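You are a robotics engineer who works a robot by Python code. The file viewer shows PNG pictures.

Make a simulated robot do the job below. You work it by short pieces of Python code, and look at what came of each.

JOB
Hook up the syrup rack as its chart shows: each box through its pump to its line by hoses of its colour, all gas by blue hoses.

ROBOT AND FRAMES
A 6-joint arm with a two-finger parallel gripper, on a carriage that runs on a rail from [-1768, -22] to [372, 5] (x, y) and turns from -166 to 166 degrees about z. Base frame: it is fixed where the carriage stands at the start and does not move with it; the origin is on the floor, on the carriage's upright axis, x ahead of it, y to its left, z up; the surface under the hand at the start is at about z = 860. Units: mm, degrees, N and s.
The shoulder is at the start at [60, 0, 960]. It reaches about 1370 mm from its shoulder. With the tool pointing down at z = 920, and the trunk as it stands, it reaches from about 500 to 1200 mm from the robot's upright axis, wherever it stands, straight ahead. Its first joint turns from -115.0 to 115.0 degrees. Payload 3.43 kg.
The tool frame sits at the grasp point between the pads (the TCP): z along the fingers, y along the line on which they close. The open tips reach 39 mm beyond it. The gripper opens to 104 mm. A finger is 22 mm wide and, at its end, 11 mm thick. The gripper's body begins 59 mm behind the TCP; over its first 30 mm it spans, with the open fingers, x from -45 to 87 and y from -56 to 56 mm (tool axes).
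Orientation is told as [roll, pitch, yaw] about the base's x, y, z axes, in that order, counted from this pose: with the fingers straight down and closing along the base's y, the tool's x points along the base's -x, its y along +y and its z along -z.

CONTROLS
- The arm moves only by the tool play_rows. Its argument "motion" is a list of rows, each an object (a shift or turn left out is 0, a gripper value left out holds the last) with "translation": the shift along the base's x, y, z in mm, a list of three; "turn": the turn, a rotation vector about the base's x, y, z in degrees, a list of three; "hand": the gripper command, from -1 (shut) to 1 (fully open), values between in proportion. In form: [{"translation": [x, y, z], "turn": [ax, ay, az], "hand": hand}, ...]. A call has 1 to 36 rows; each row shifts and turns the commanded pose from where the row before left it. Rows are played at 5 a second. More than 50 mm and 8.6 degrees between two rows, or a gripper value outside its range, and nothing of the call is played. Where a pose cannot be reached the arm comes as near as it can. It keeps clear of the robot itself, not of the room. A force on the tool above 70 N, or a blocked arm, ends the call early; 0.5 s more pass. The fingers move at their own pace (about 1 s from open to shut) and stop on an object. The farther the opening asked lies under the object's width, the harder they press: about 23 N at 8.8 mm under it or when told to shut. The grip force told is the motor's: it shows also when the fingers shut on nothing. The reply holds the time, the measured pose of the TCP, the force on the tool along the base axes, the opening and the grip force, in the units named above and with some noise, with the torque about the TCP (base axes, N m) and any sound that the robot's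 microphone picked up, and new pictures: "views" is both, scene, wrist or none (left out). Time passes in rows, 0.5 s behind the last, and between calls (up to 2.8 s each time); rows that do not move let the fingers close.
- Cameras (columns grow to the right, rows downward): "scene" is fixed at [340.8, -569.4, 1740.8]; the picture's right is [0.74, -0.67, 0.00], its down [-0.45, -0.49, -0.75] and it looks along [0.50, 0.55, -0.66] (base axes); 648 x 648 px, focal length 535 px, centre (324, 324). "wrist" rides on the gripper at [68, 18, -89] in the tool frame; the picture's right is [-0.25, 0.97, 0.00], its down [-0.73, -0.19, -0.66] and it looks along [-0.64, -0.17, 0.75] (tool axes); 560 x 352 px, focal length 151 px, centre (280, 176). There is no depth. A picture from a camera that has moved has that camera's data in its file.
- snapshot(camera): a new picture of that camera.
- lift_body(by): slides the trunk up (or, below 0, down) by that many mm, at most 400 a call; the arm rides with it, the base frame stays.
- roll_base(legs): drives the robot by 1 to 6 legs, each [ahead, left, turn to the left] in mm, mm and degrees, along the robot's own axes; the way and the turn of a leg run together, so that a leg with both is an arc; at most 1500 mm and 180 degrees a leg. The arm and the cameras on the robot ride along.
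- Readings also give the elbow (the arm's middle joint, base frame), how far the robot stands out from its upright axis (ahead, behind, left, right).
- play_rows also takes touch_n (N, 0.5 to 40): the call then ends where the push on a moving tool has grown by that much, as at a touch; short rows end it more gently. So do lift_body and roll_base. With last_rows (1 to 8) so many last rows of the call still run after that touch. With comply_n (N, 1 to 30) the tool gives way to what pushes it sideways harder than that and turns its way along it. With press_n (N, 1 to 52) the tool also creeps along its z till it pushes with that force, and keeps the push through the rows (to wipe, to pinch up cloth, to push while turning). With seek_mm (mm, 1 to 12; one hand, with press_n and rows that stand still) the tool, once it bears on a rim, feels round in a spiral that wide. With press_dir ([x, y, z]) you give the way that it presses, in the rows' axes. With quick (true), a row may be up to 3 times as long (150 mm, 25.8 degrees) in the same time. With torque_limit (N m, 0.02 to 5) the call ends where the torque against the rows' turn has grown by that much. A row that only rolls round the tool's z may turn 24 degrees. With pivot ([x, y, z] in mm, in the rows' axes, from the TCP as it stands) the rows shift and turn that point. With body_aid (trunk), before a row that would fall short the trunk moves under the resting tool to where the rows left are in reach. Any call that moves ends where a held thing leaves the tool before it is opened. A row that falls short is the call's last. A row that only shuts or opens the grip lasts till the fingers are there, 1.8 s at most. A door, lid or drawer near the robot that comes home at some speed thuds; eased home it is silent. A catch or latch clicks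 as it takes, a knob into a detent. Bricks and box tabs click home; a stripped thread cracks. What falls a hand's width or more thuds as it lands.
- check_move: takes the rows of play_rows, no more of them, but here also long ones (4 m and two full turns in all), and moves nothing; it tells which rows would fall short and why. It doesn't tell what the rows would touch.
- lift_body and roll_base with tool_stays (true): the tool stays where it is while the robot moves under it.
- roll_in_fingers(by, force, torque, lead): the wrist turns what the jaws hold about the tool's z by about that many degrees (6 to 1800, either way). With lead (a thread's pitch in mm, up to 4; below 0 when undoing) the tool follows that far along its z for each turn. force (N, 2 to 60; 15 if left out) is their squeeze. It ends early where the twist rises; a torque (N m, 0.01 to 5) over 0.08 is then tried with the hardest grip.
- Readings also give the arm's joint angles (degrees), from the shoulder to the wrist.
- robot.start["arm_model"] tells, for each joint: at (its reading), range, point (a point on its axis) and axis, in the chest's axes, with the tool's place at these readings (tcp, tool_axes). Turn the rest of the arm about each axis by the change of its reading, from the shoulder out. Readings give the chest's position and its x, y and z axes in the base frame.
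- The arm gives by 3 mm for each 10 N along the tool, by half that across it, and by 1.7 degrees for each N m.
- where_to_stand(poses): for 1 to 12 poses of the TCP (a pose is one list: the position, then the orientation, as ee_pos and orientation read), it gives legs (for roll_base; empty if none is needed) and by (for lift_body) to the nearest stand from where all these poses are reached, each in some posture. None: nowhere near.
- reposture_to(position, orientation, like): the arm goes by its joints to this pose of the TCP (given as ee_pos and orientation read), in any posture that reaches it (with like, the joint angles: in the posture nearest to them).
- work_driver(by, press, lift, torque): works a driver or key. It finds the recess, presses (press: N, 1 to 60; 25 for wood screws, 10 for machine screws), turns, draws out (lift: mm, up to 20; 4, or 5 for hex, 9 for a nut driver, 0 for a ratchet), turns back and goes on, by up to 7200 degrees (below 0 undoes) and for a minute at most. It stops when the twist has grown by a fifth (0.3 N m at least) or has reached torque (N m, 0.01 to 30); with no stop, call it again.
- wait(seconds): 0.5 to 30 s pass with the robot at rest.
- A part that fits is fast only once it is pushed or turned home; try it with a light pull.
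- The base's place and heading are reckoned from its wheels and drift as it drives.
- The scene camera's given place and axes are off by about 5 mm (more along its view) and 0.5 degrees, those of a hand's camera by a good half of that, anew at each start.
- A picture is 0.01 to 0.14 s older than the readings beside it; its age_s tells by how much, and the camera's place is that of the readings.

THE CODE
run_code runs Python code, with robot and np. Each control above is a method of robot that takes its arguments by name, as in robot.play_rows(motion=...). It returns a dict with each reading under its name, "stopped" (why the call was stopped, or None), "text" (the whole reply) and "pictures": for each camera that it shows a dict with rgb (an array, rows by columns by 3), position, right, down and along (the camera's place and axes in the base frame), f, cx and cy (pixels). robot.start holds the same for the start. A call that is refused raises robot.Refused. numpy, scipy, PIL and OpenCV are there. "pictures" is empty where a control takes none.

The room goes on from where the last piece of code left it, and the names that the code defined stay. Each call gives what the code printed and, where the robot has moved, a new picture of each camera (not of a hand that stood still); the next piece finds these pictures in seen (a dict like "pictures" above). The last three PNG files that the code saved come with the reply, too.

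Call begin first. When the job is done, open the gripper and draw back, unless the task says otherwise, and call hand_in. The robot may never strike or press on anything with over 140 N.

Request:
begin()

```text
The code runs in /workdir/runs/start0.
clock: 0.0
ee_pos: [809.6, 39.4, 1388.3]
orientation: [0.0, 0.0, 0.1]
wrist_force: [0.2, -0.1, 0.7]
moment: [-0.02, 0.01, 0.02]
grip_width: 103.9
grasp_force: 0.2
joint angles: [-3.0, 20.8, 0.0, 73.1, 0.0, 86.0, 3.0]
elbow: [348.6, 13.0, 1587.7]
trunk travel left (down, up): [-575.0, 415.0]
robot x, y, heading: [-1.5, 0.7, -0.1]
stands out: [855.0, 1999.0, 393.0, 247.0]
chest position: [1.4, 0.1, 960.4]
chest axes: [[1.0, 0.0, 0.0], [0.0, 1.0, 0.0], [0.0, 0.0, 1.0]]
at 0 s; pictures: scene, wrist
```

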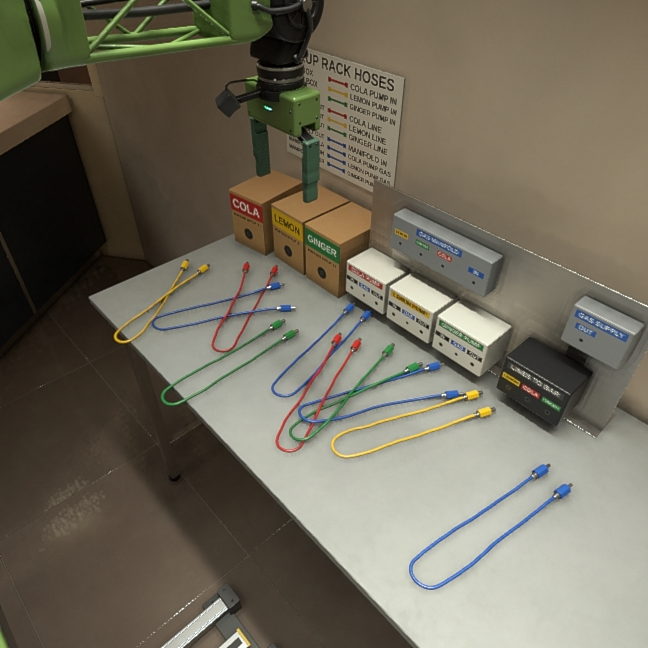

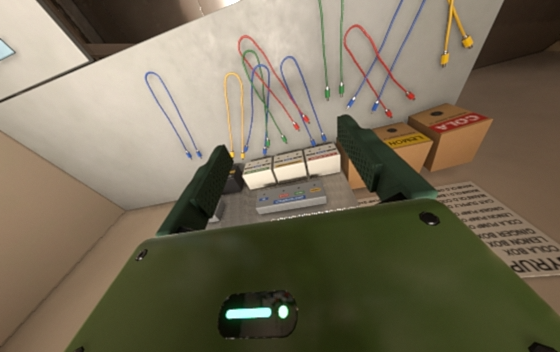

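```python
from PIL import Image
import cv2, json
s=robot.start
print(s.keys())
for k,v in s.items():
    if k not in('pictures','text'): print(k,v)
for k,p in s['pictures'].items():
    print(k,{a:b for a,b in p.items() if a!='rgb'})
def crop(img,x0,y0,x1,y1,sc,name):
    Image.fromarray(img[y0:y1,x0:x1]).resize((int((x1-x0)*sc),int((y1-y0)*sc)),Image.LANCZOS).save(name)
sc=s['pictures']['scene']['rgb']
crop(sc,270,30,430,210,5,'a.png')
crop(sc,330,180,648,450,4,'b.png')
crop(sc,90,230,520,480,3,'c.png')
```

```text
dict_keys(['stopped', 'text', 'clock', 'ee_pos', 'orientation', 'wrist_force', 'moment', 'grip_width', 'grasp_force', 'joint angles', 'elbow', 'trunk travel left (down, up)', 'robot x, y, heading', 'stands out', 'chest position', 'chest axes', 'pictures', 'arm_model'])
stopped None
clock 0.0
ee_pos [809.6, 39.4, 1388.3]
orientation [0.0, 0.0, 0.1]
wrist_force [0.2, -0.1, 0.7]
moment [-0.02, 0.01, 0.02]
grip_width 103.9
grasp_force 0.2
joint angles [-3.0, 20.8, 0.0, 73.1, 0.0, 86.0, 3.0]
elbow [348.6, 13.0, 1587.7]
trunk travel left (down, up) [-575.0, 415.0]
robot x, y, heading [-1.5, 0.7, -0.1]
stands out [855.0, 1999.0, 393.0, 247.0]
chest position [1.4, 0.1, 960.4]
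chest axes [[1.0, 0.0, 0.0], [0.0, 1.0, 0.0], [0.0, 0.0, 1.0]]
arm_model {'at': [-3.03, 20.85, 0.0, 73.15, 0.0, 86.0, 3.03], 'range': [[-112.0, 112.0], [-18.0, 155.0], [0.0, 0.0], [2.0, 147.0], [-164.0, 164.0], [-115.0, 115.0], [-172.0, 172.0]], 'point': [[60.0, 0.0, -100.0], [60.0, 0.0, 0.0], [133.6, 3.9, 193.4], [348.5, 15.3, 628.3], [498.4, 23.2, 664.4], [810.0, 39.7, 642.6], [810.0, 39.7, 572.6]], 'axis': [[0.0, 0.0, -1.0], [-0.0529, 0.9986, 0.0], [0.0, 0.0, 0.0], [-0.0529, 0.9986, 0.0], [0.9962, 0.0527, -0.0697], [-0.0529, 0.9986, 0.0], [0.0001, 0.0, -1.0]], 'slides': [False, False, False, False, False, False, False], 'tcp': [810.0, 39.7, 428.1], 'tool_axes': [[-1.0, -0.0001, -0.0001], [-0.0001, 1.0, 0.0], [0.0001, 0.0, -1.0]]}
scene {'position': array([ 340.8, -569.4, 1740.8]), 'right': array([ 0.7411, -0.6714,  0.    ]), 'down': array([-0.4461, -0.4924, -0.7474]), 'along': array([ 0.5018,  0.5539, -0.6644]), 'f': 534.7, 'cx': 324.0, 'cy': 324.0, 'age_s': 0.092}
wrist {'position': array([ 742.2,   56.9, 1476.7]), 'right': array([0.2523, 0.9676, 0.0023]), 'down': array([ 0.7281, -0.1914,  0.6582]), 'along': array([ 0.6373, -0.1644, -0.7529]), 'f': 150.8, 'cx': 280.0, 'cy': 176.0, 'age_s': 0.028}
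at 0 s; pictures: a.png, b.png, c.png
```

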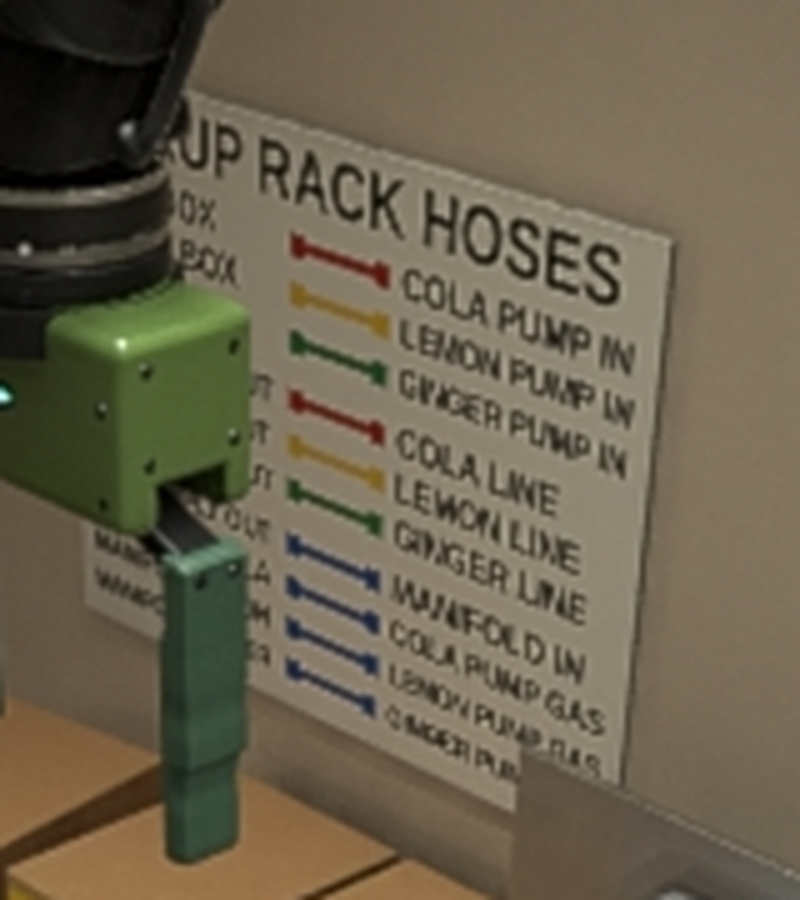

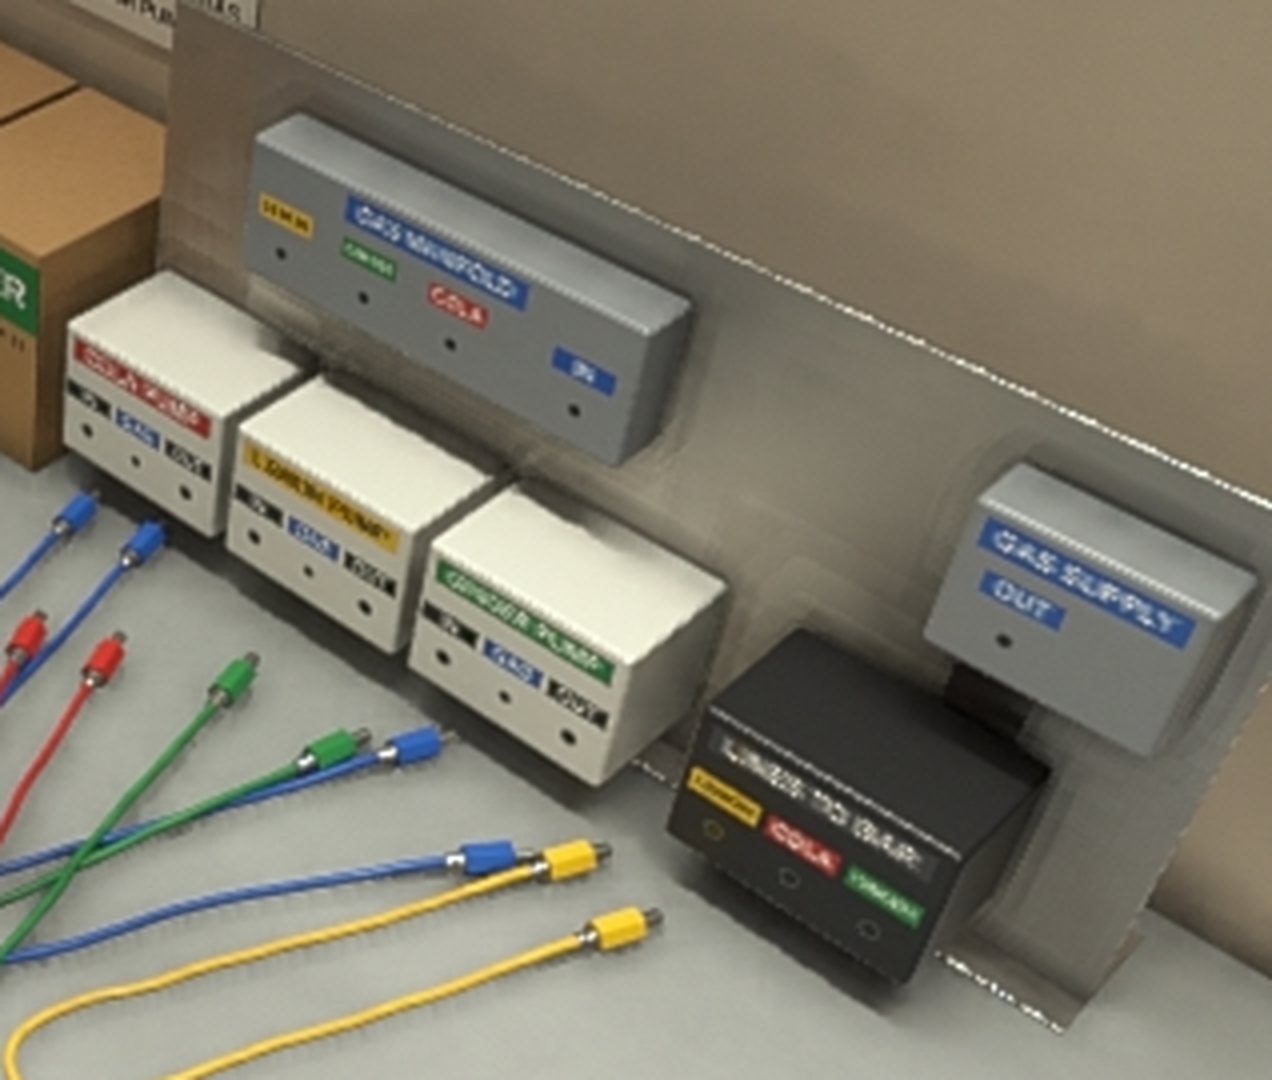

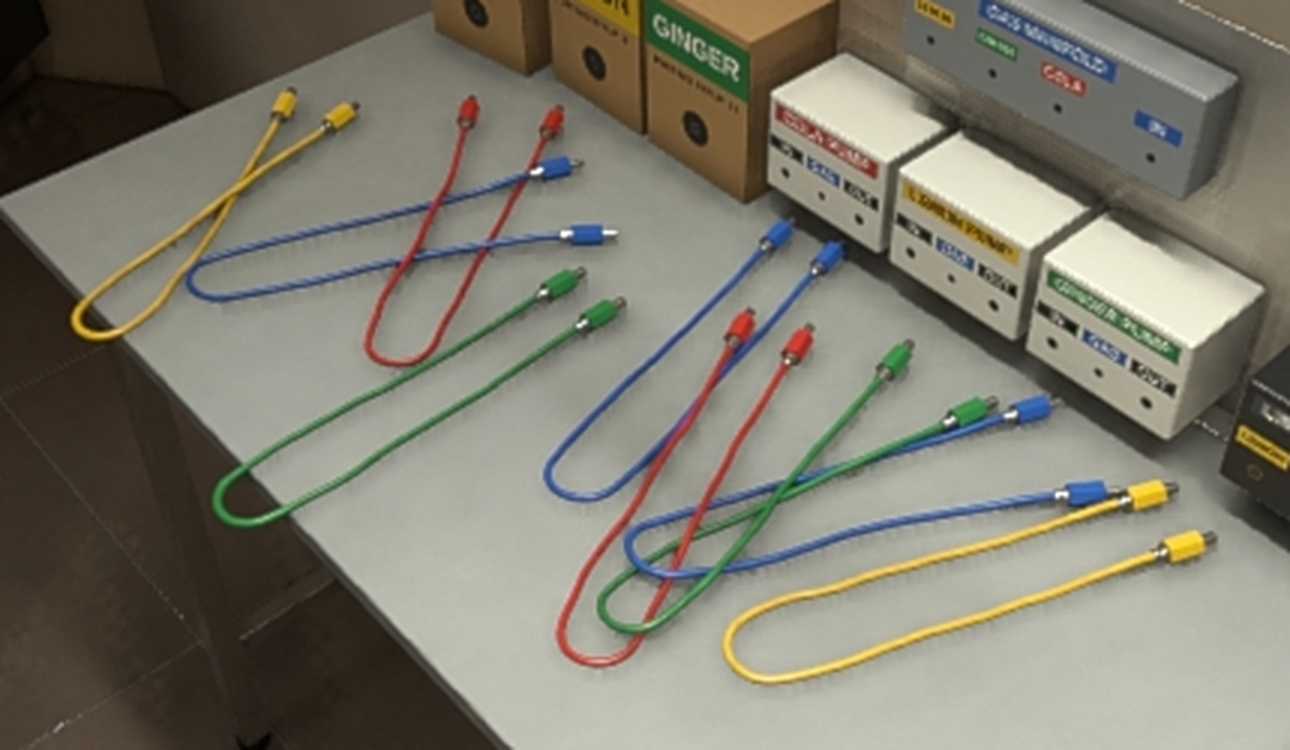

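```python
from scipy.spatial.transform import Rotation as Rot
import time
R0=np.diag([-1.,1,-1])
def Rof(o): return Rot.from_euler('xyz',o,degrees=True).as_matrix()@R0
def ori(R): return Rot.from_matrix(R@R0).as_euler('xyz',degrees=True)
def ray(c,u,v):
    d=np.array(c['along'])+np.array(c['right'])*(u-c['cx'])/c['f']+np.array(c['down'])*(v-c['cy'])/c['f']
    return np.array(c['position'],float),d/np.linalg.norm(d)
def onplane(c,u,v,val,ax=2):
    o,d=ray(c,u,v); return o+d*(val-o[ax])/d[ax]
def proj(c,P):
    q=np.asarray(P,float)-c['position']; z=q@c['along']
    return np.stack([c['cx']+c['f']*(q@c['right'])/z,c['cy']+c['f']*(q@c['down'])/z],-1)
def tri(obs):
    A=np.zeros((3,3));b=np.zeros(3)
    for c,u,v in obs:
        o,d=ray(c,u,v);M=np.eye(3)-np.outer(d,d);A+=M;b+=M@o
    P=np.linalg.solve(A,b)
    return P,[np.round(proj(c,P)-[u,v],1) for c,u,v in obs]
np.set_printoptions(precision=1,suppress=True,linewidth=150)
S0=s['pictures']['scene'];W0=s['pictures']['wrist']
for n,uv in dict(tablecornerL=(89,297),edge=(415,648),backL=(232,235),colaBL=(235,240),colaBR=(266,255),gingerBR=(339,297),gingerBL=(305,273),foot=(597,437)).items():
    print(n,onplane(S0,*uv,860))
for n,uv in dict(y1=(185,264),y2=(203,268),r1=(246,267),r2=(274,270),b1=(274,286),b2=(286,308),g1=(277,324),g2=(290,334),b3=(349,308),b4=(366,315),r3=(337,338),r4=(356,344),g3=(389,350),g4=(413,367),b5=(433,367),b6=(452,394),y3=(473,395),y4=(485,412),b7=(541,470),b8=(563,490),loop=(420,585)).items():
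    print(n,onplane(S0,*uv,868))
```

```text
tablecornerL [620.  658.8 860. ]
edge [ 622.7 -458.   860. ]
backL [1072.4  656.2  860. ]
colaBL [1063.1  627.1  860. ]
colaBR [1083.6  501.1  860. ]
gingerBR [1107.   217.6  860. ]
gingerBL [1110.1  358.3  860. ]
foot [1182.6 -454.7  860. ]
y1 [880.8 608.8 868. ]
y2 [907.9 558.5 868. ]
r1 [999.4 481.9 868. ]
r2 [1048.5  418.2  868. ]
b1 [1003.6  361.1  868. ]
b2 [969.5 268.5 868. ]
g1 [914.4 235.8 868. ]
g2 [915.1 186.3 868. ]
b3 [1088.2  160.9  868. ]
b4 [1100.7  112.8  868. ]
r3 [989.2 100.1 868. ]
r4 [1008.3   55.   868. ]
g3 [1051.  -11.  868.]
g4 [1050.7  -84.5  868. ]
b5 [1084.1 -114.7  868. ]
b6 [1051.6 -193.   868. ]
y3 [1082.7 -224.9  868. ]
y4 [1063.  -269.3  868. ]
b7 [1024.9 -421.7  868. ]
b8 [1017.1 -471.1  868. ]
loop [ 694.5 -405.7  868. ]
at 0 s; pictures: none, as the robot has not moved
```

```python
last=dict(s)
def upd(r):
    global last
    last=r; return r
def pose():
    return np.array(last['ee_pos'],float),Rof(last['orientation'])
def info(r=None):
    r=r or last
    print('t',r['clock'],'pos',r['ee_pos'],'ori',r['orientation'],'F',r['wrist_force'],'M',r['moment'],'w',r['grip_width'],'gf',r['grasp_force'],'stop',r['stopped'])
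def mkrows(p0,Ra,p1,Rb,step=40,astep=7,hand=None,nmin=1):
    d=np.asarray(p1,float)-p0; rv=Rot.from_matrix(Rb@Ra.T).as_rotvec(degrees=True)
    n=int(max(nmin,np.ceil(np.linalg.norm(d)/step),np.ceil(np.linalg.norm(rv)/astep)))
    rows=[dict(translation=(d/n).tolist(),turn=(rv/n).tolist()) for i in range(n)]
    if hand is not None: rows[0]['hand']=hand
    return rows
def play(rows,views='none',**kw):
    r=None
    for i in range(0,len(rows),36):
        lastc=i+36>=len(rows)
        r=upd(robot.play_rows(motion=rows[i:i+36],views=views if lastc else 'none',**kw))
        if r['stopped']: print('STOPPED',r['stopped']); break
    return r
def goto(p,o=None,step=40,astep=7,hand=None,views='none',**kw):
    p0,Ra=pose()
    Rb=Ra if o is None else (o if np.shape(o)==(3,3) else Rof(o))
    return play(mkrows(p0,Ra,p,Rb,step,astep,hand),views,**kw)
def chk(p,o):
    p0,Ra=pose(); r=robot.check_move(motion=mkrows(p0,Ra,p,Rof(o),50,8)); print(r['text'])
def snap(c): 
    r=robot.snapshot(camera=c); return r['pictures'][c]
def save(c,name,box=None,sc=2):
    im=c['rgb']; 
    if box is None: box=(0,0,im.shape[1],im.shape[0])
    crop(im,*box,sc,name)
chk([900,0,1100],[0,-45,0])
r=goto([900,0,1100],[0,-45,0],views='both'); print(r['text'])
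V={}
V['a']=r['pictures']['wrist']
save(r['pictures']['scene'],'a.png',(270,30,430,210),5)
save(V['a'],'b.png',sc=2.5)
```

```text
every row is in reach
clock: 2.1
ee_pos: [899.7, -0.5, 1101.0]
orientation: [-0.1, -44.9, 0.0]
wrist_force: [0.5, -0.6, 1.1]
moment: [0.03, 0.03, 0.0]
grip_width: 103.9
grasp_force: 0.0
joint angles: [0.1, 26.1, 0.0, 111.3, -1.4, -2.3, 1.3]
elbow: [405.3, -2.2, 1564.6]
joints allow a turn about the tool's z of: [190.0, -190.0]
trunk travel left (down, up): [-575.0, 415.0]
robot x, y, heading: [-1.5, 0.7, -0.1]
stands out: [937.0, 1999.0, 393.0, 247.0]
chest position: [1.1, 0.1, 960.5]
chest axes: [[1.0, 0.0, 0.0004], [0.0, 1.0, 0.0001], [-0.0004, -0.0001, 1.0]]
at 2 s; pictures: scene, wrist, a.png, b.png
```

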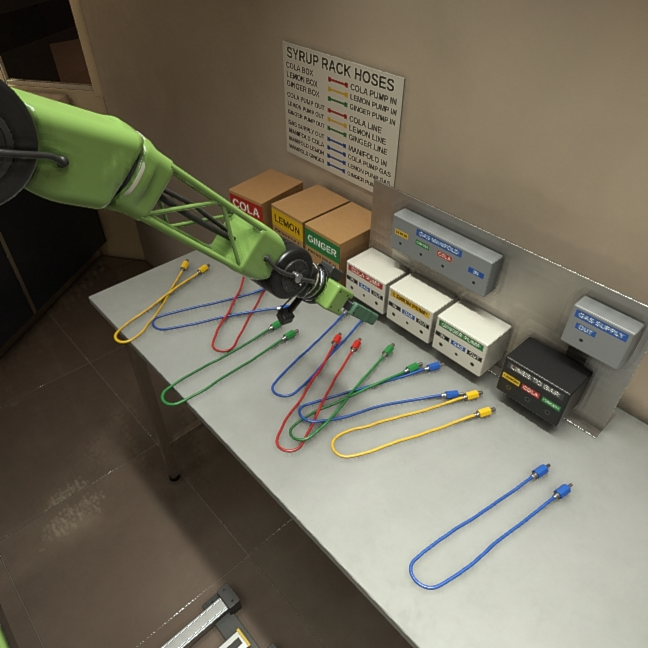

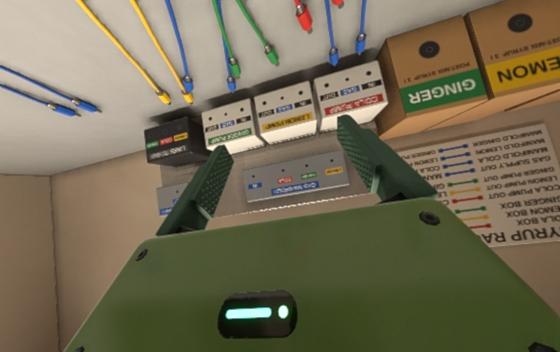

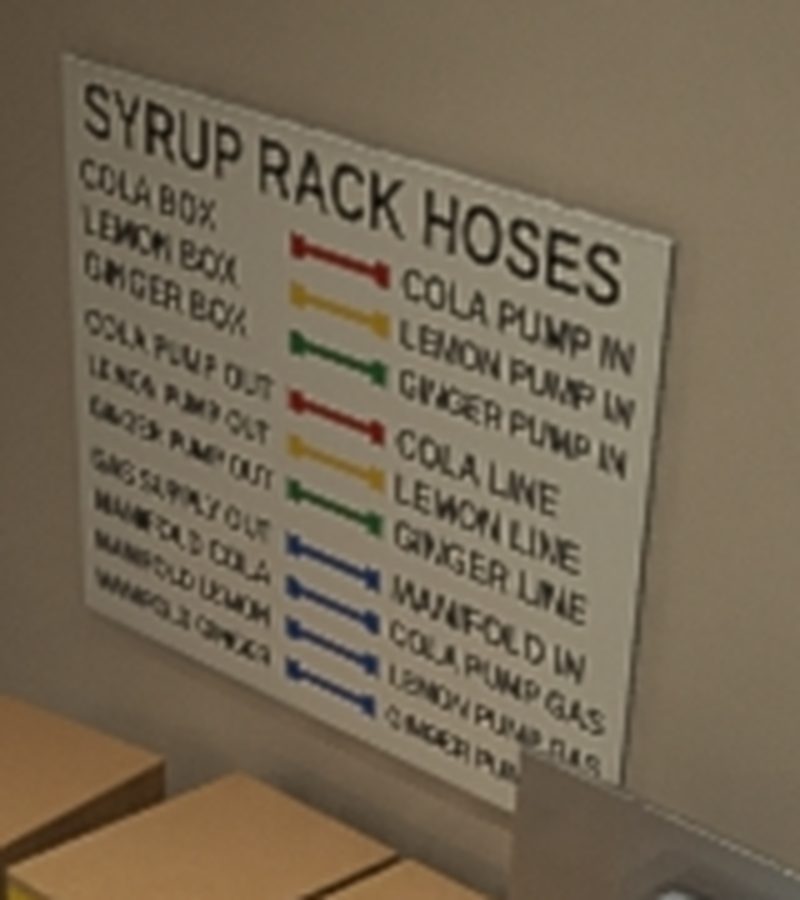

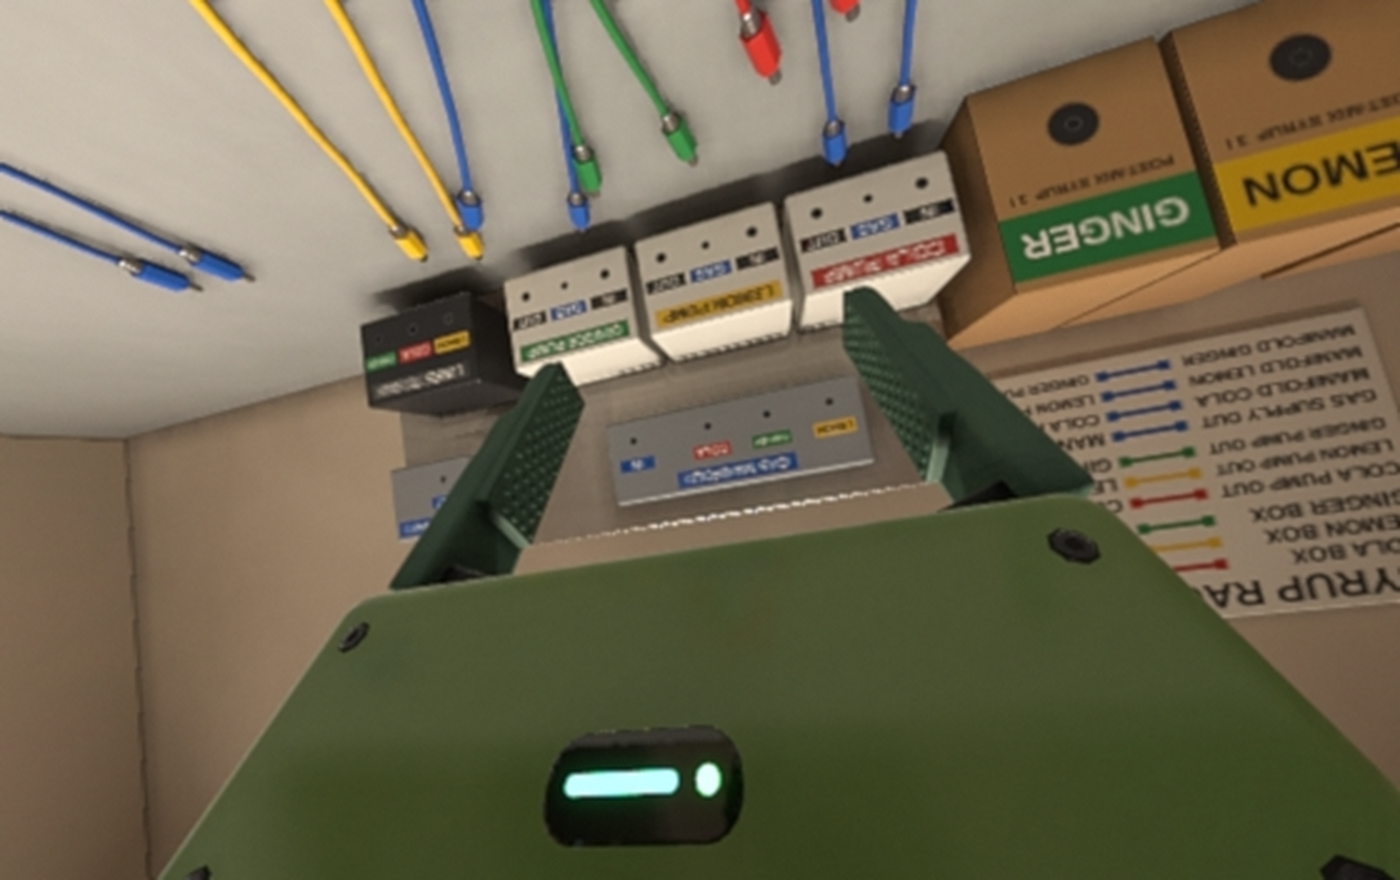

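```python
S1=r['pictures']['scene']
sb=lambda x,y:(330+x/4,180+y/4)
wb=lambda x,y:(x/2.5,y/2.5)
pts=dict(cIN=(sb(87,430),wb(921,183)),cGAS=(sb(135,461),wb(867,198)),cOUT=(sb(185,493),wb(816,213)),
lIN=(sb(253,537),wb(752,232)),lGAS=(sb(308,571),wb(705,245)),lOUT=(sb(364,607),wb(660,258)),
gIN=(sb(443,657),wb(604,274)),gGAS=(sb(504,696),wb(564,285)),gOUT=(sb(568,736),wb(526,297)),
Ll=(sb(712,829),wb(448,318)),Lc=(sb(789,878),wb(412,329)),Lg=(sb(868,929),wb(379,340)),
Ml=(sb(280,253),wb(829,401)),Mg=(sb(363,297),wb(766,414)),Mc=(sb(450,344),wb(707,426)),Min=(sb(573,410),wb(633,441)),
Sup=(sb(1003,640),wb(443,479)),
Bg=((90+695/3,230+127/3),wb(1073,123)),Bl=((90+594/3,230+63/3),wb(1300,57)))
P0={}
for k,(a,b) in pts.items():
    P,e=tri([(S0,*a),(V['a'],*b)]);P0[k]=P;print(k,P,e)
print(V['a']['position'],V['a']['right'],V['a']['down'],V['a']['along'])
```

```text
cIN [1108.1  175.   917.9] [array([-0.4, -0.8]), array([-1. , -0.5])]
cGAS [1110.9  134.8  915.5] [array([-0.2, -0.9]), array([-0.8, -0.7])]
cOUT [1113.2   93.9  913.9] [array([-0.1, -1.1]), array([-0.8, -0.9])]
lIN [1114.6   38.8  913.2] [array([-0. , -1.2]), array([-0.9, -1.1])]
lGAS [1116.    -3.6  912.4] [array([ 0.1, -1. ]), array([-0.7, -0.9])]
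lOUT [1115.9  -46.3  912.7] [array([ 0.1, -1. ]), array([-0.6, -0.8])]
gIN [1117.5 -102.6  911.8] [array([ 0.2, -1. ]), array([-0.6, -0.8])]
gGAS [1118.1 -144.7  911.3] [array([ 0.2, -0.9]), array([-0.6, -0.7])]
gOUT [1118.7 -186.9  911.8] [array([ 0.3, -1. ]), array([-0.6, -0.7])]
Ll [1119.  -276.9  910.9] [array([ 0.2, -0.7]), array([-0.5, -0.5])]
Lc [1119.3 -321.7  911.3] [array([ 0.3, -0.8]), array([-0.6, -0.5])]
Lg [1120.  -365.7  911.7] [array([ 0.4, -1.2]), array([-0.9, -0.7])]
Ml [1162.9   81.2 1069.5] [array([-0.3, -0.6]), array([-0.6, -0.3])]
Mg [1164.5   21.  1069.3] [array([-0.3, -0.7]), array([-0.6, -0.3])]
Mc [1165.7  -39.  1068.9] [array([-0.3, -0.8]), array([-0.6, -0.4])]
Min [1166.6 -119.1 1068.8] [array([-0.1, -0.8]), array([-0.5, -0.4])]
Sup [1170.2 -356.  1067.8] [array([ 0.1, -0.8]), array([-0.4, -0.3])]
Bg [1097.7  276.7  913.4] [array([-0.4, -0.3]), array([-0.9,  0.1])]
Bl [1091.8  405.8  917.6] [array([ 0.2, -0. ]), array([ 0.5, -0.3])]
[ 790.5   16.1 1115.2] [0.2 1.  0.2] [ 0.1 -0.2  1. ] [ 1.  -0.2 -0.1]
at 2 s; pictures: none, as the robot has not moved
```

```python
goto([900,0,1150],[0,-25,0]);info()
r=upd(robot.lift_body(by=-170,tool_stays=True));print(r['text'])
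for p,o in [([1085,535,940],[0,-30,0]),([1160,-356,1095],[0,-30,0]),([1160,81,1095],[0,-30,0]),([870,609,900],[0,-30,30]),([1010,-470,900],[0,-30,-10]),([1100,-365,940],[0,-30,0])]:
    print(p,o);chk(p,o)
```

```text
t 3.2 pos [902.5, 1.7, 1148.4] ori [0.1, -25.1, 0.0] F [-0.2, 0.7, 0.0] M [-0.02, 0.02, 0.0] w 103.9 gf 0.0 stop None
clock: 6.3
ee_pos: [901.8, 3.3, 1149.4]
orientation: [0.1, -25.2, 0.0]
wrist_force: [0.0, 0.0, -0.1]
moment: [0.02, 0.02, 0.02]
grip_width: 103.9
grasp_force: 0.0
joint angles: [-0.1, 21.3, 0.0, 83.8, 0.1, 49.7, 0.1]
elbow: [352.6, -0.2, 1418.2]
trunk travel left (down, up): [-405.0, 585.0]
robot x, y, heading: [-1.5, 0.7, -0.1]
stands out: [928.0, 1999.0, 393.0, 247.0]
chest position: [0.1, -0.3, 791.3]
chest axes: [[1.0, 0.0, 0.0], [0.0, 1.0, 0.0], [0.0, 0.0, 1.0]]
[1085, 535, 940] [0, -30, 0]
would fall short: row 5, 6, 7, 8, 9, 10, 11, 12, 13 (row 5: the arm would meet the robot's body; short by 44.0 mm and 0.0 degrees; no clear posture reaches the last pose from here; with body_aid the robot looks for a place from which the rows are in reach)
[1160, -356, 1095] [0, -30, 0]
would fall short: row 5, 6, 7, 8, 9 (row 5: the arm would meet the robot's body; short by 21.0 mm and 0.0 degrees; the last pose is in reach with the trunk moved by 150.0 mm; with body_aid the robot looks for a place from which the rows are in reach)
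[1160, 81, 1095] [0, -30, 0]
every row is in reach
[870, 609, 900] [0, -30, 30]
would fall short: row 4, 5, 6, 7, 8, 9, 10, 11, 12, 13, 14 (row 4: the arm would meet the robot's body; short by 9.0 mm and 0.0 degrees; no clear posture reaches the last pose from here; with body_aid the robot looks for a place from which the rows are in reach)
[1010, -470, 900] [0, -30, -10]
would fall short: row 4, 5, 6, 7, 8, 9, 10, 11 (row 4: the arm would meet the robot's body; short by 3.0 mm and 0.0 degrees; no clear posture reaches the last pose from here; with body_aid the robot looks for a place from which the rows are in reach)
[1100, -365, 940] [0, -30, 0]
would fall short: row 5, 6, 7, 8, 9, 10 (row 5: the arm would meet the robot's body; short by 13.0 mm and 0.0 degrees; no clear posture reaches the last pose from here; with body_aid the robot looks for a place from which the rows are in reach)
at 6 s; pictures: scene, wrist
```

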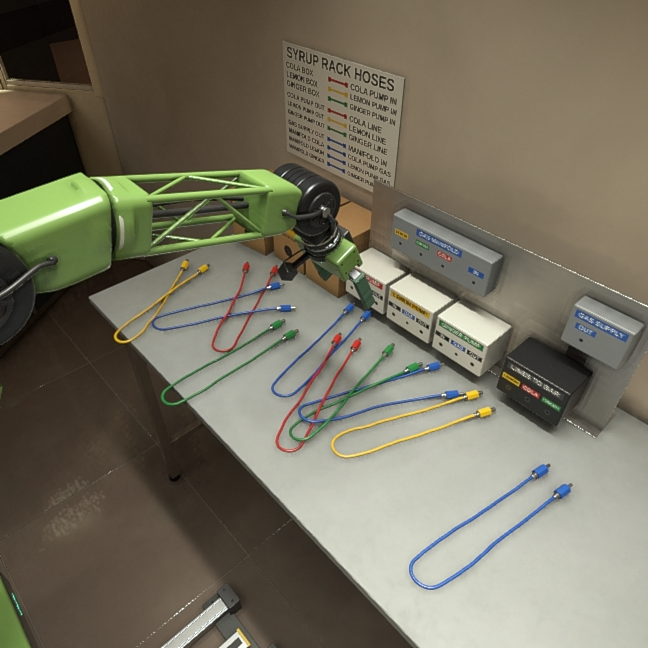

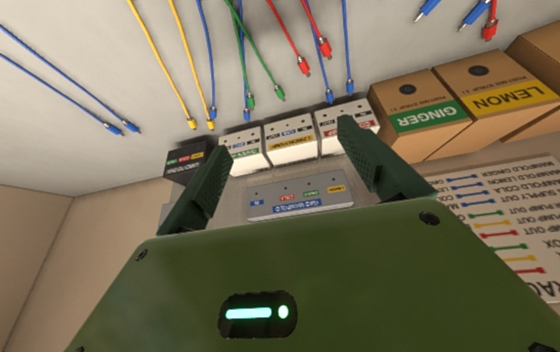

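```python
r=upd(robot.lift_body(by=170,tool_stays=True));print(r['text'])
for p,o in [([1085,535,940],[0,-30,0]),([1160,-356,1095],[0,-30,0]),([1160,81,1095],[0,-30,0]),([870,609,900],[0,-30,30]),([1010,-470,900],[0,-30,-10]),([1100,-365,940],[0,-30,0]),([1000,0,895],[0,-30,0]),([900,200,895],[0,-30,0]),([1000,300,895],[0,-30,-30])]:
    print(p,o);chk(p,o)
```

```text
clock: 9.4
ee_pos: [903.3, 1.2, 1147.8]
orientation: [0.1, -25.1, 0.0]
wrist_force: [0.6, -0.3, 0.5]
moment: [-0.03, 0.03, -0.02]
grip_width: 103.9
grasp_force: 0.2
joint angles: [-0.1, 25.9, 0.0, 98.0, 0.2, 31.0, 0.0]
elbow: [403.8, 1.0, 1557.9]
trunk travel left (down, up): [-575.0, 415.0]
robot x, y, heading: [-1.5, 0.7, -0.1]
stands out: [929.0, 1999.0, 393.0, 247.0]
chest position: [0.1, 0.1, 959.6]
chest axes: [[1.0, 0.0, -0.0001], [0.0, 1.0, 0.0], [0.0001, 0.0, 1.0]]
[1085, 535, 940] [0, -30, 0]
would fall short: row 9, 10, 11, 12, 13 (row 9: the arm would meet the robot's body; short by 46.0 mm and 0.0 degrees; no clear posture reaches the last pose from here; with body_aid the robot looks for a place from which the rows are in reach)
[1160, -356, 1095] [0, -30, 0]
every row is in reach
[1160, 81, 1095] [0, -30, 0]
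every row is in reach
[870, 609, 900] [0, -30, 30]
would fall short: row 8, 9, 10, 11, 12, 13, 14 (row 8: the arm would meet the robot's body; short by 41.0 mm and 2.0 degrees; no clear posture reaches the last pose from here; with body_aid the robot looks for a place from which the rows are in reach)
[1010, -470, 900] [0, -30, -10]
would fall short: row 8, 9, 10, 11 (row 8: the arm would meet the robot's body; short by 13.0 mm and 0.0 degrees; no clear posture reaches the last pose from here; with body_aid the robot looks for a place from which the rows are in reach)
[1100, -365, 940] [0, -30, 0]
would fall short: row 10 (row 10: the arm would meet the robot's body; short by 4.0 mm and 0.0 degrees; no clear posture reaches the last pose from here; it does with the tool turned by [-13.0, 0.0, -7.0] degrees about the base axes; with body_aid the robot looks for a place from which the rows are in reach)
[1000, 0, 895] [0, -30, 0]
every row is in reach
[900, 200, 895] [0, -30, 0]
every row is in reach
[1000, 300, 895] [0, -30, -30]
would fall short: row 9 (row 9: the arm would meet the robot's body; short by 33.0 mm and 2.0 degrees; no clear posture reaches the last pose from here; it does with the tool turned by [8.0, 13.0, 0.0] degrees about the base axes; with body_aid the robot looks for a place from which the rows are in reach)
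at 9 s; pictures: scene, wrist
```

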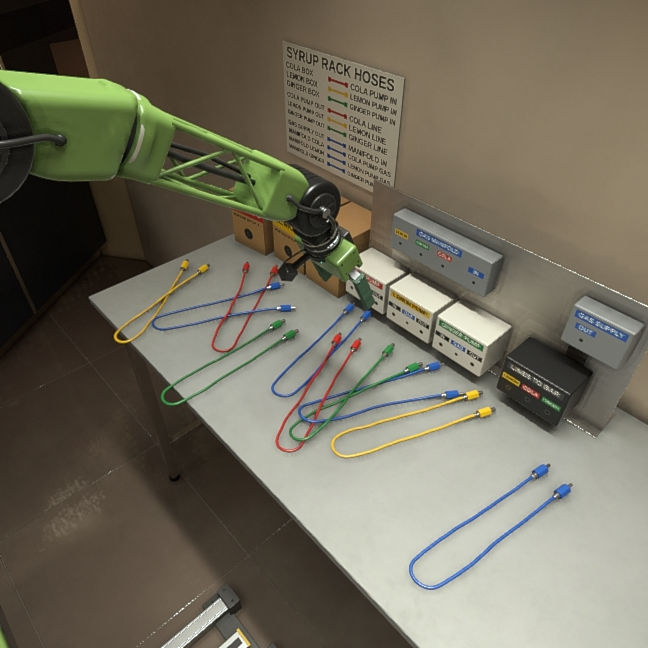

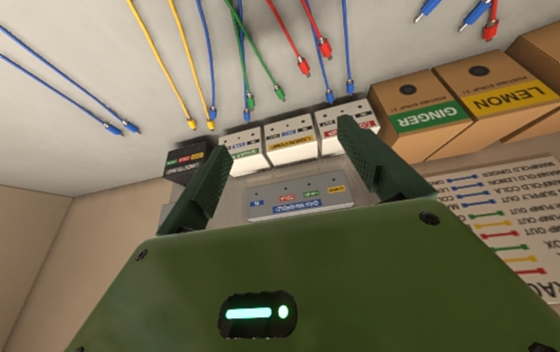

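```python
L=[[1085,535,940,0,-30,0],[1160,-356,1095,0,-30,0],[1160,81,1095,0,-30,0],[870,609,900,0,-30,30],[1010,-470,900,0,-30,-10],[1100,-365,940,0,-30,0],[1000,0,895,0,-30,0],[900,200,895,0,-30,0],[1000,300,895,0,-30,-30]]
print(robot.where_to_stand(poses=L))
for l in L: print(l,robot.where_to_stand(poses=[l])['text'])
```

```text
{'stopped': None, 'text': 'legs: None\nby: None', 'legs': None, 'by': None, 'pictures': {}}
[1085, 535, 940, 0, -30, 0] legs: [[212.9, 2.6, 0.0], [0.0, 0.0, 15.0]]
by: 0.0
[1160, -356, 1095, 0, -30, 0] legs: [[212.9, 2.6, 0.0], [0.0, 0.0, -15.0]]
by: 0.0
[1160, 81, 1095, 0, -30, 0] legs: [[137.9, 1.7, 0.0]]
by: 0.0
[870, 609, 900, 0, -30, 30] legs: [[0.0, 0.0, 30.0]]
by: 0.0
[1010, -470, 900, 0, -30, -10] legs: [[62.9, 0.8, 0.0], [0.0, 0.0, -15.0]]
by: 0.0
[1100, -365, 940, 0, -30, 0] legs: [[137.9, 1.7, 0.0], [0.0, 0.0, -15.0]]
by: 0.0
[1000, 0, 895, 0, -30, 0] legs: []
by: 0.0
[900, 200, 895, 0, -30, 0] legs: []
by: 0.0
[1000, 300, 895, 0, -30, -30] legs: [[0.0, 0.0, 15.0]]
by: 0.0
at 9 s; pictures: scene, wrist
```

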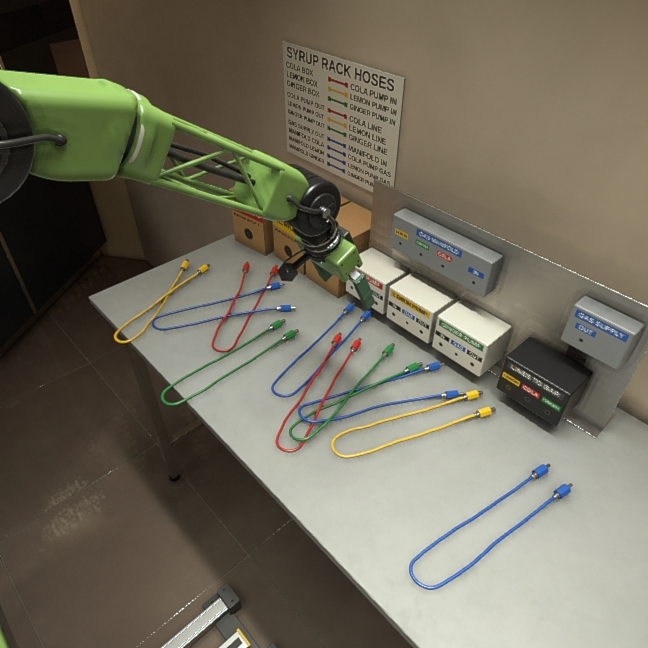

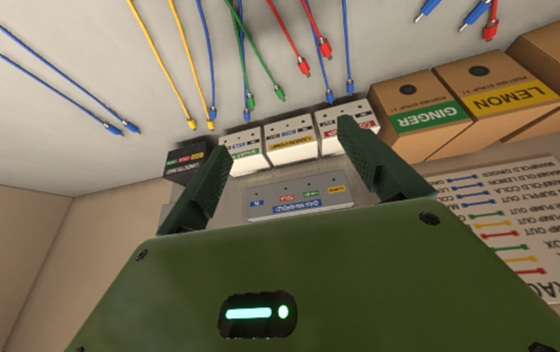

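```python
CAL=[]
def look(p,o,store=CAL,**kw):
    goto(p,o,**kw)
    r=upd(robot.play_rows(motion=[{}],views='wrist'))
    c=r['pictures']['wrist']; c['tcp']=np.array(r['ee_pos']); c['R']=Rof(r['orientation'])
    if store is not None: store.append(c)
    return c
for p,o in [([1040,0,1000],[0,-30,0]),([1060,130,975],[0,-30,0]),([1040,200,1010],[0,-25,-25]),([1060,-140,975],[0,-30,0]),([1050,-290,985],[0,-30,0]),([1030,-180,1020],[0,-25,28]),([1000,-50,1060],[20,-20,0]),([1000,0,1060],[-20,-10,0]),([1080,-20,1130],[0,-35,0]),([1080,-250,1130],[0,-35,0])]:
    c=look(p,o);info()
def sheet(cs,name,ncol=2,sc=1.5):
    ims=[cv2.resize(c['rgb'],None,fx=sc,fy=sc,interpolation=cv2.INTER_CUBIC) for c in cs]
    while len(ims)%ncol: ims.append(np.zeros_like(ims[0]))
    Image.fromarray(np.vstack([np.hstack(ims[i:i+ncol]) for i in range(0,len(ims),ncol)])).save(name)
sheet(CAL[:4],'a.png');sheet(CAL[4:10],'b.png')
```

```text
t 11.4 pos [1038.9, 1.4, 1002.9] ori [0.1, -30.1, 0.0] F [-0.6, 0.4, -0.5] M [-0.03, -0.01, -0.02] w 103.9 gf 0.0 stop None
t 12.9 pos [1062.2, 129.9, 971.9] ori [0.1, -30.0, 0.0] F [-0.5, -0.5, -1.0] M [0.02, -0.02, -0.01] w 103.9 gf 0.0 stop None
t 14.5 pos [1037.7, 199.4, 1012.1] ori [-0.1, -25.1, -25.3] F [0.2, -0.5, 0.2] M [0.01, 0.0, 0.0] w 103.9 gf 0.1 stop None
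t 17.1 pos [1060.0, -143.4, 974.4] ori [0.1, -30.0, -0.3] F [-0.8, -0.1, -0.3] M [0.02, -0.06, -0.01] w 103.9 gf 0.0 stop None
t 18.7 pos [1049.3, -286.6, 980.8] ori [0.1, -29.8, 0.2] F [-0.2, -0.5, 0.0] M [0.01, -0.01, -0.03] w 103.9 gf 0.0 stop None
t 20.4 pos [1030.4, -179.7, 1024.0] ori [-0.4, -25.3, 28.3] F [-0.4, 0.2, -0.6] M [0.0, 0.01, 0.0] w 103.9 gf 0.0 stop None
t 22.2 pos [1001.1, -50.9, 1059.5] ori [20.0, -19.6, 0.0] F [1.0, -0.3, -0.4] M [0.03, 0.02, 0.0] w 103.9 gf 0.1 stop None
t 24.1 pos [998.8, -1.0, 1058.9] ori [-20.0, -10.0, 0.1] F [0.2, 0.3, -0.6] M [-0.01, 0.0, -0.02] w 103.9 gf 0.0 stop None
t 25.8 pos [1080.0, -17.7, 1131.3] ori [-0.2, -35.0, 0.1] F [-0.7, -0.3, 0.2] M [0.02, 0.01, 0.02] w 103.9 gf 0.0 stop None
t 27.8 pos [1082.1, -253.2, 1127.4] ori [0.5, -35.3, -0.3] F [0.2, -0.2, 0.1] M [-0.02, -0.05, -0.02] w 103.9 gf 0.0 stop None
at 28 s; pictures: scene, wrist, a.png, b.png
```

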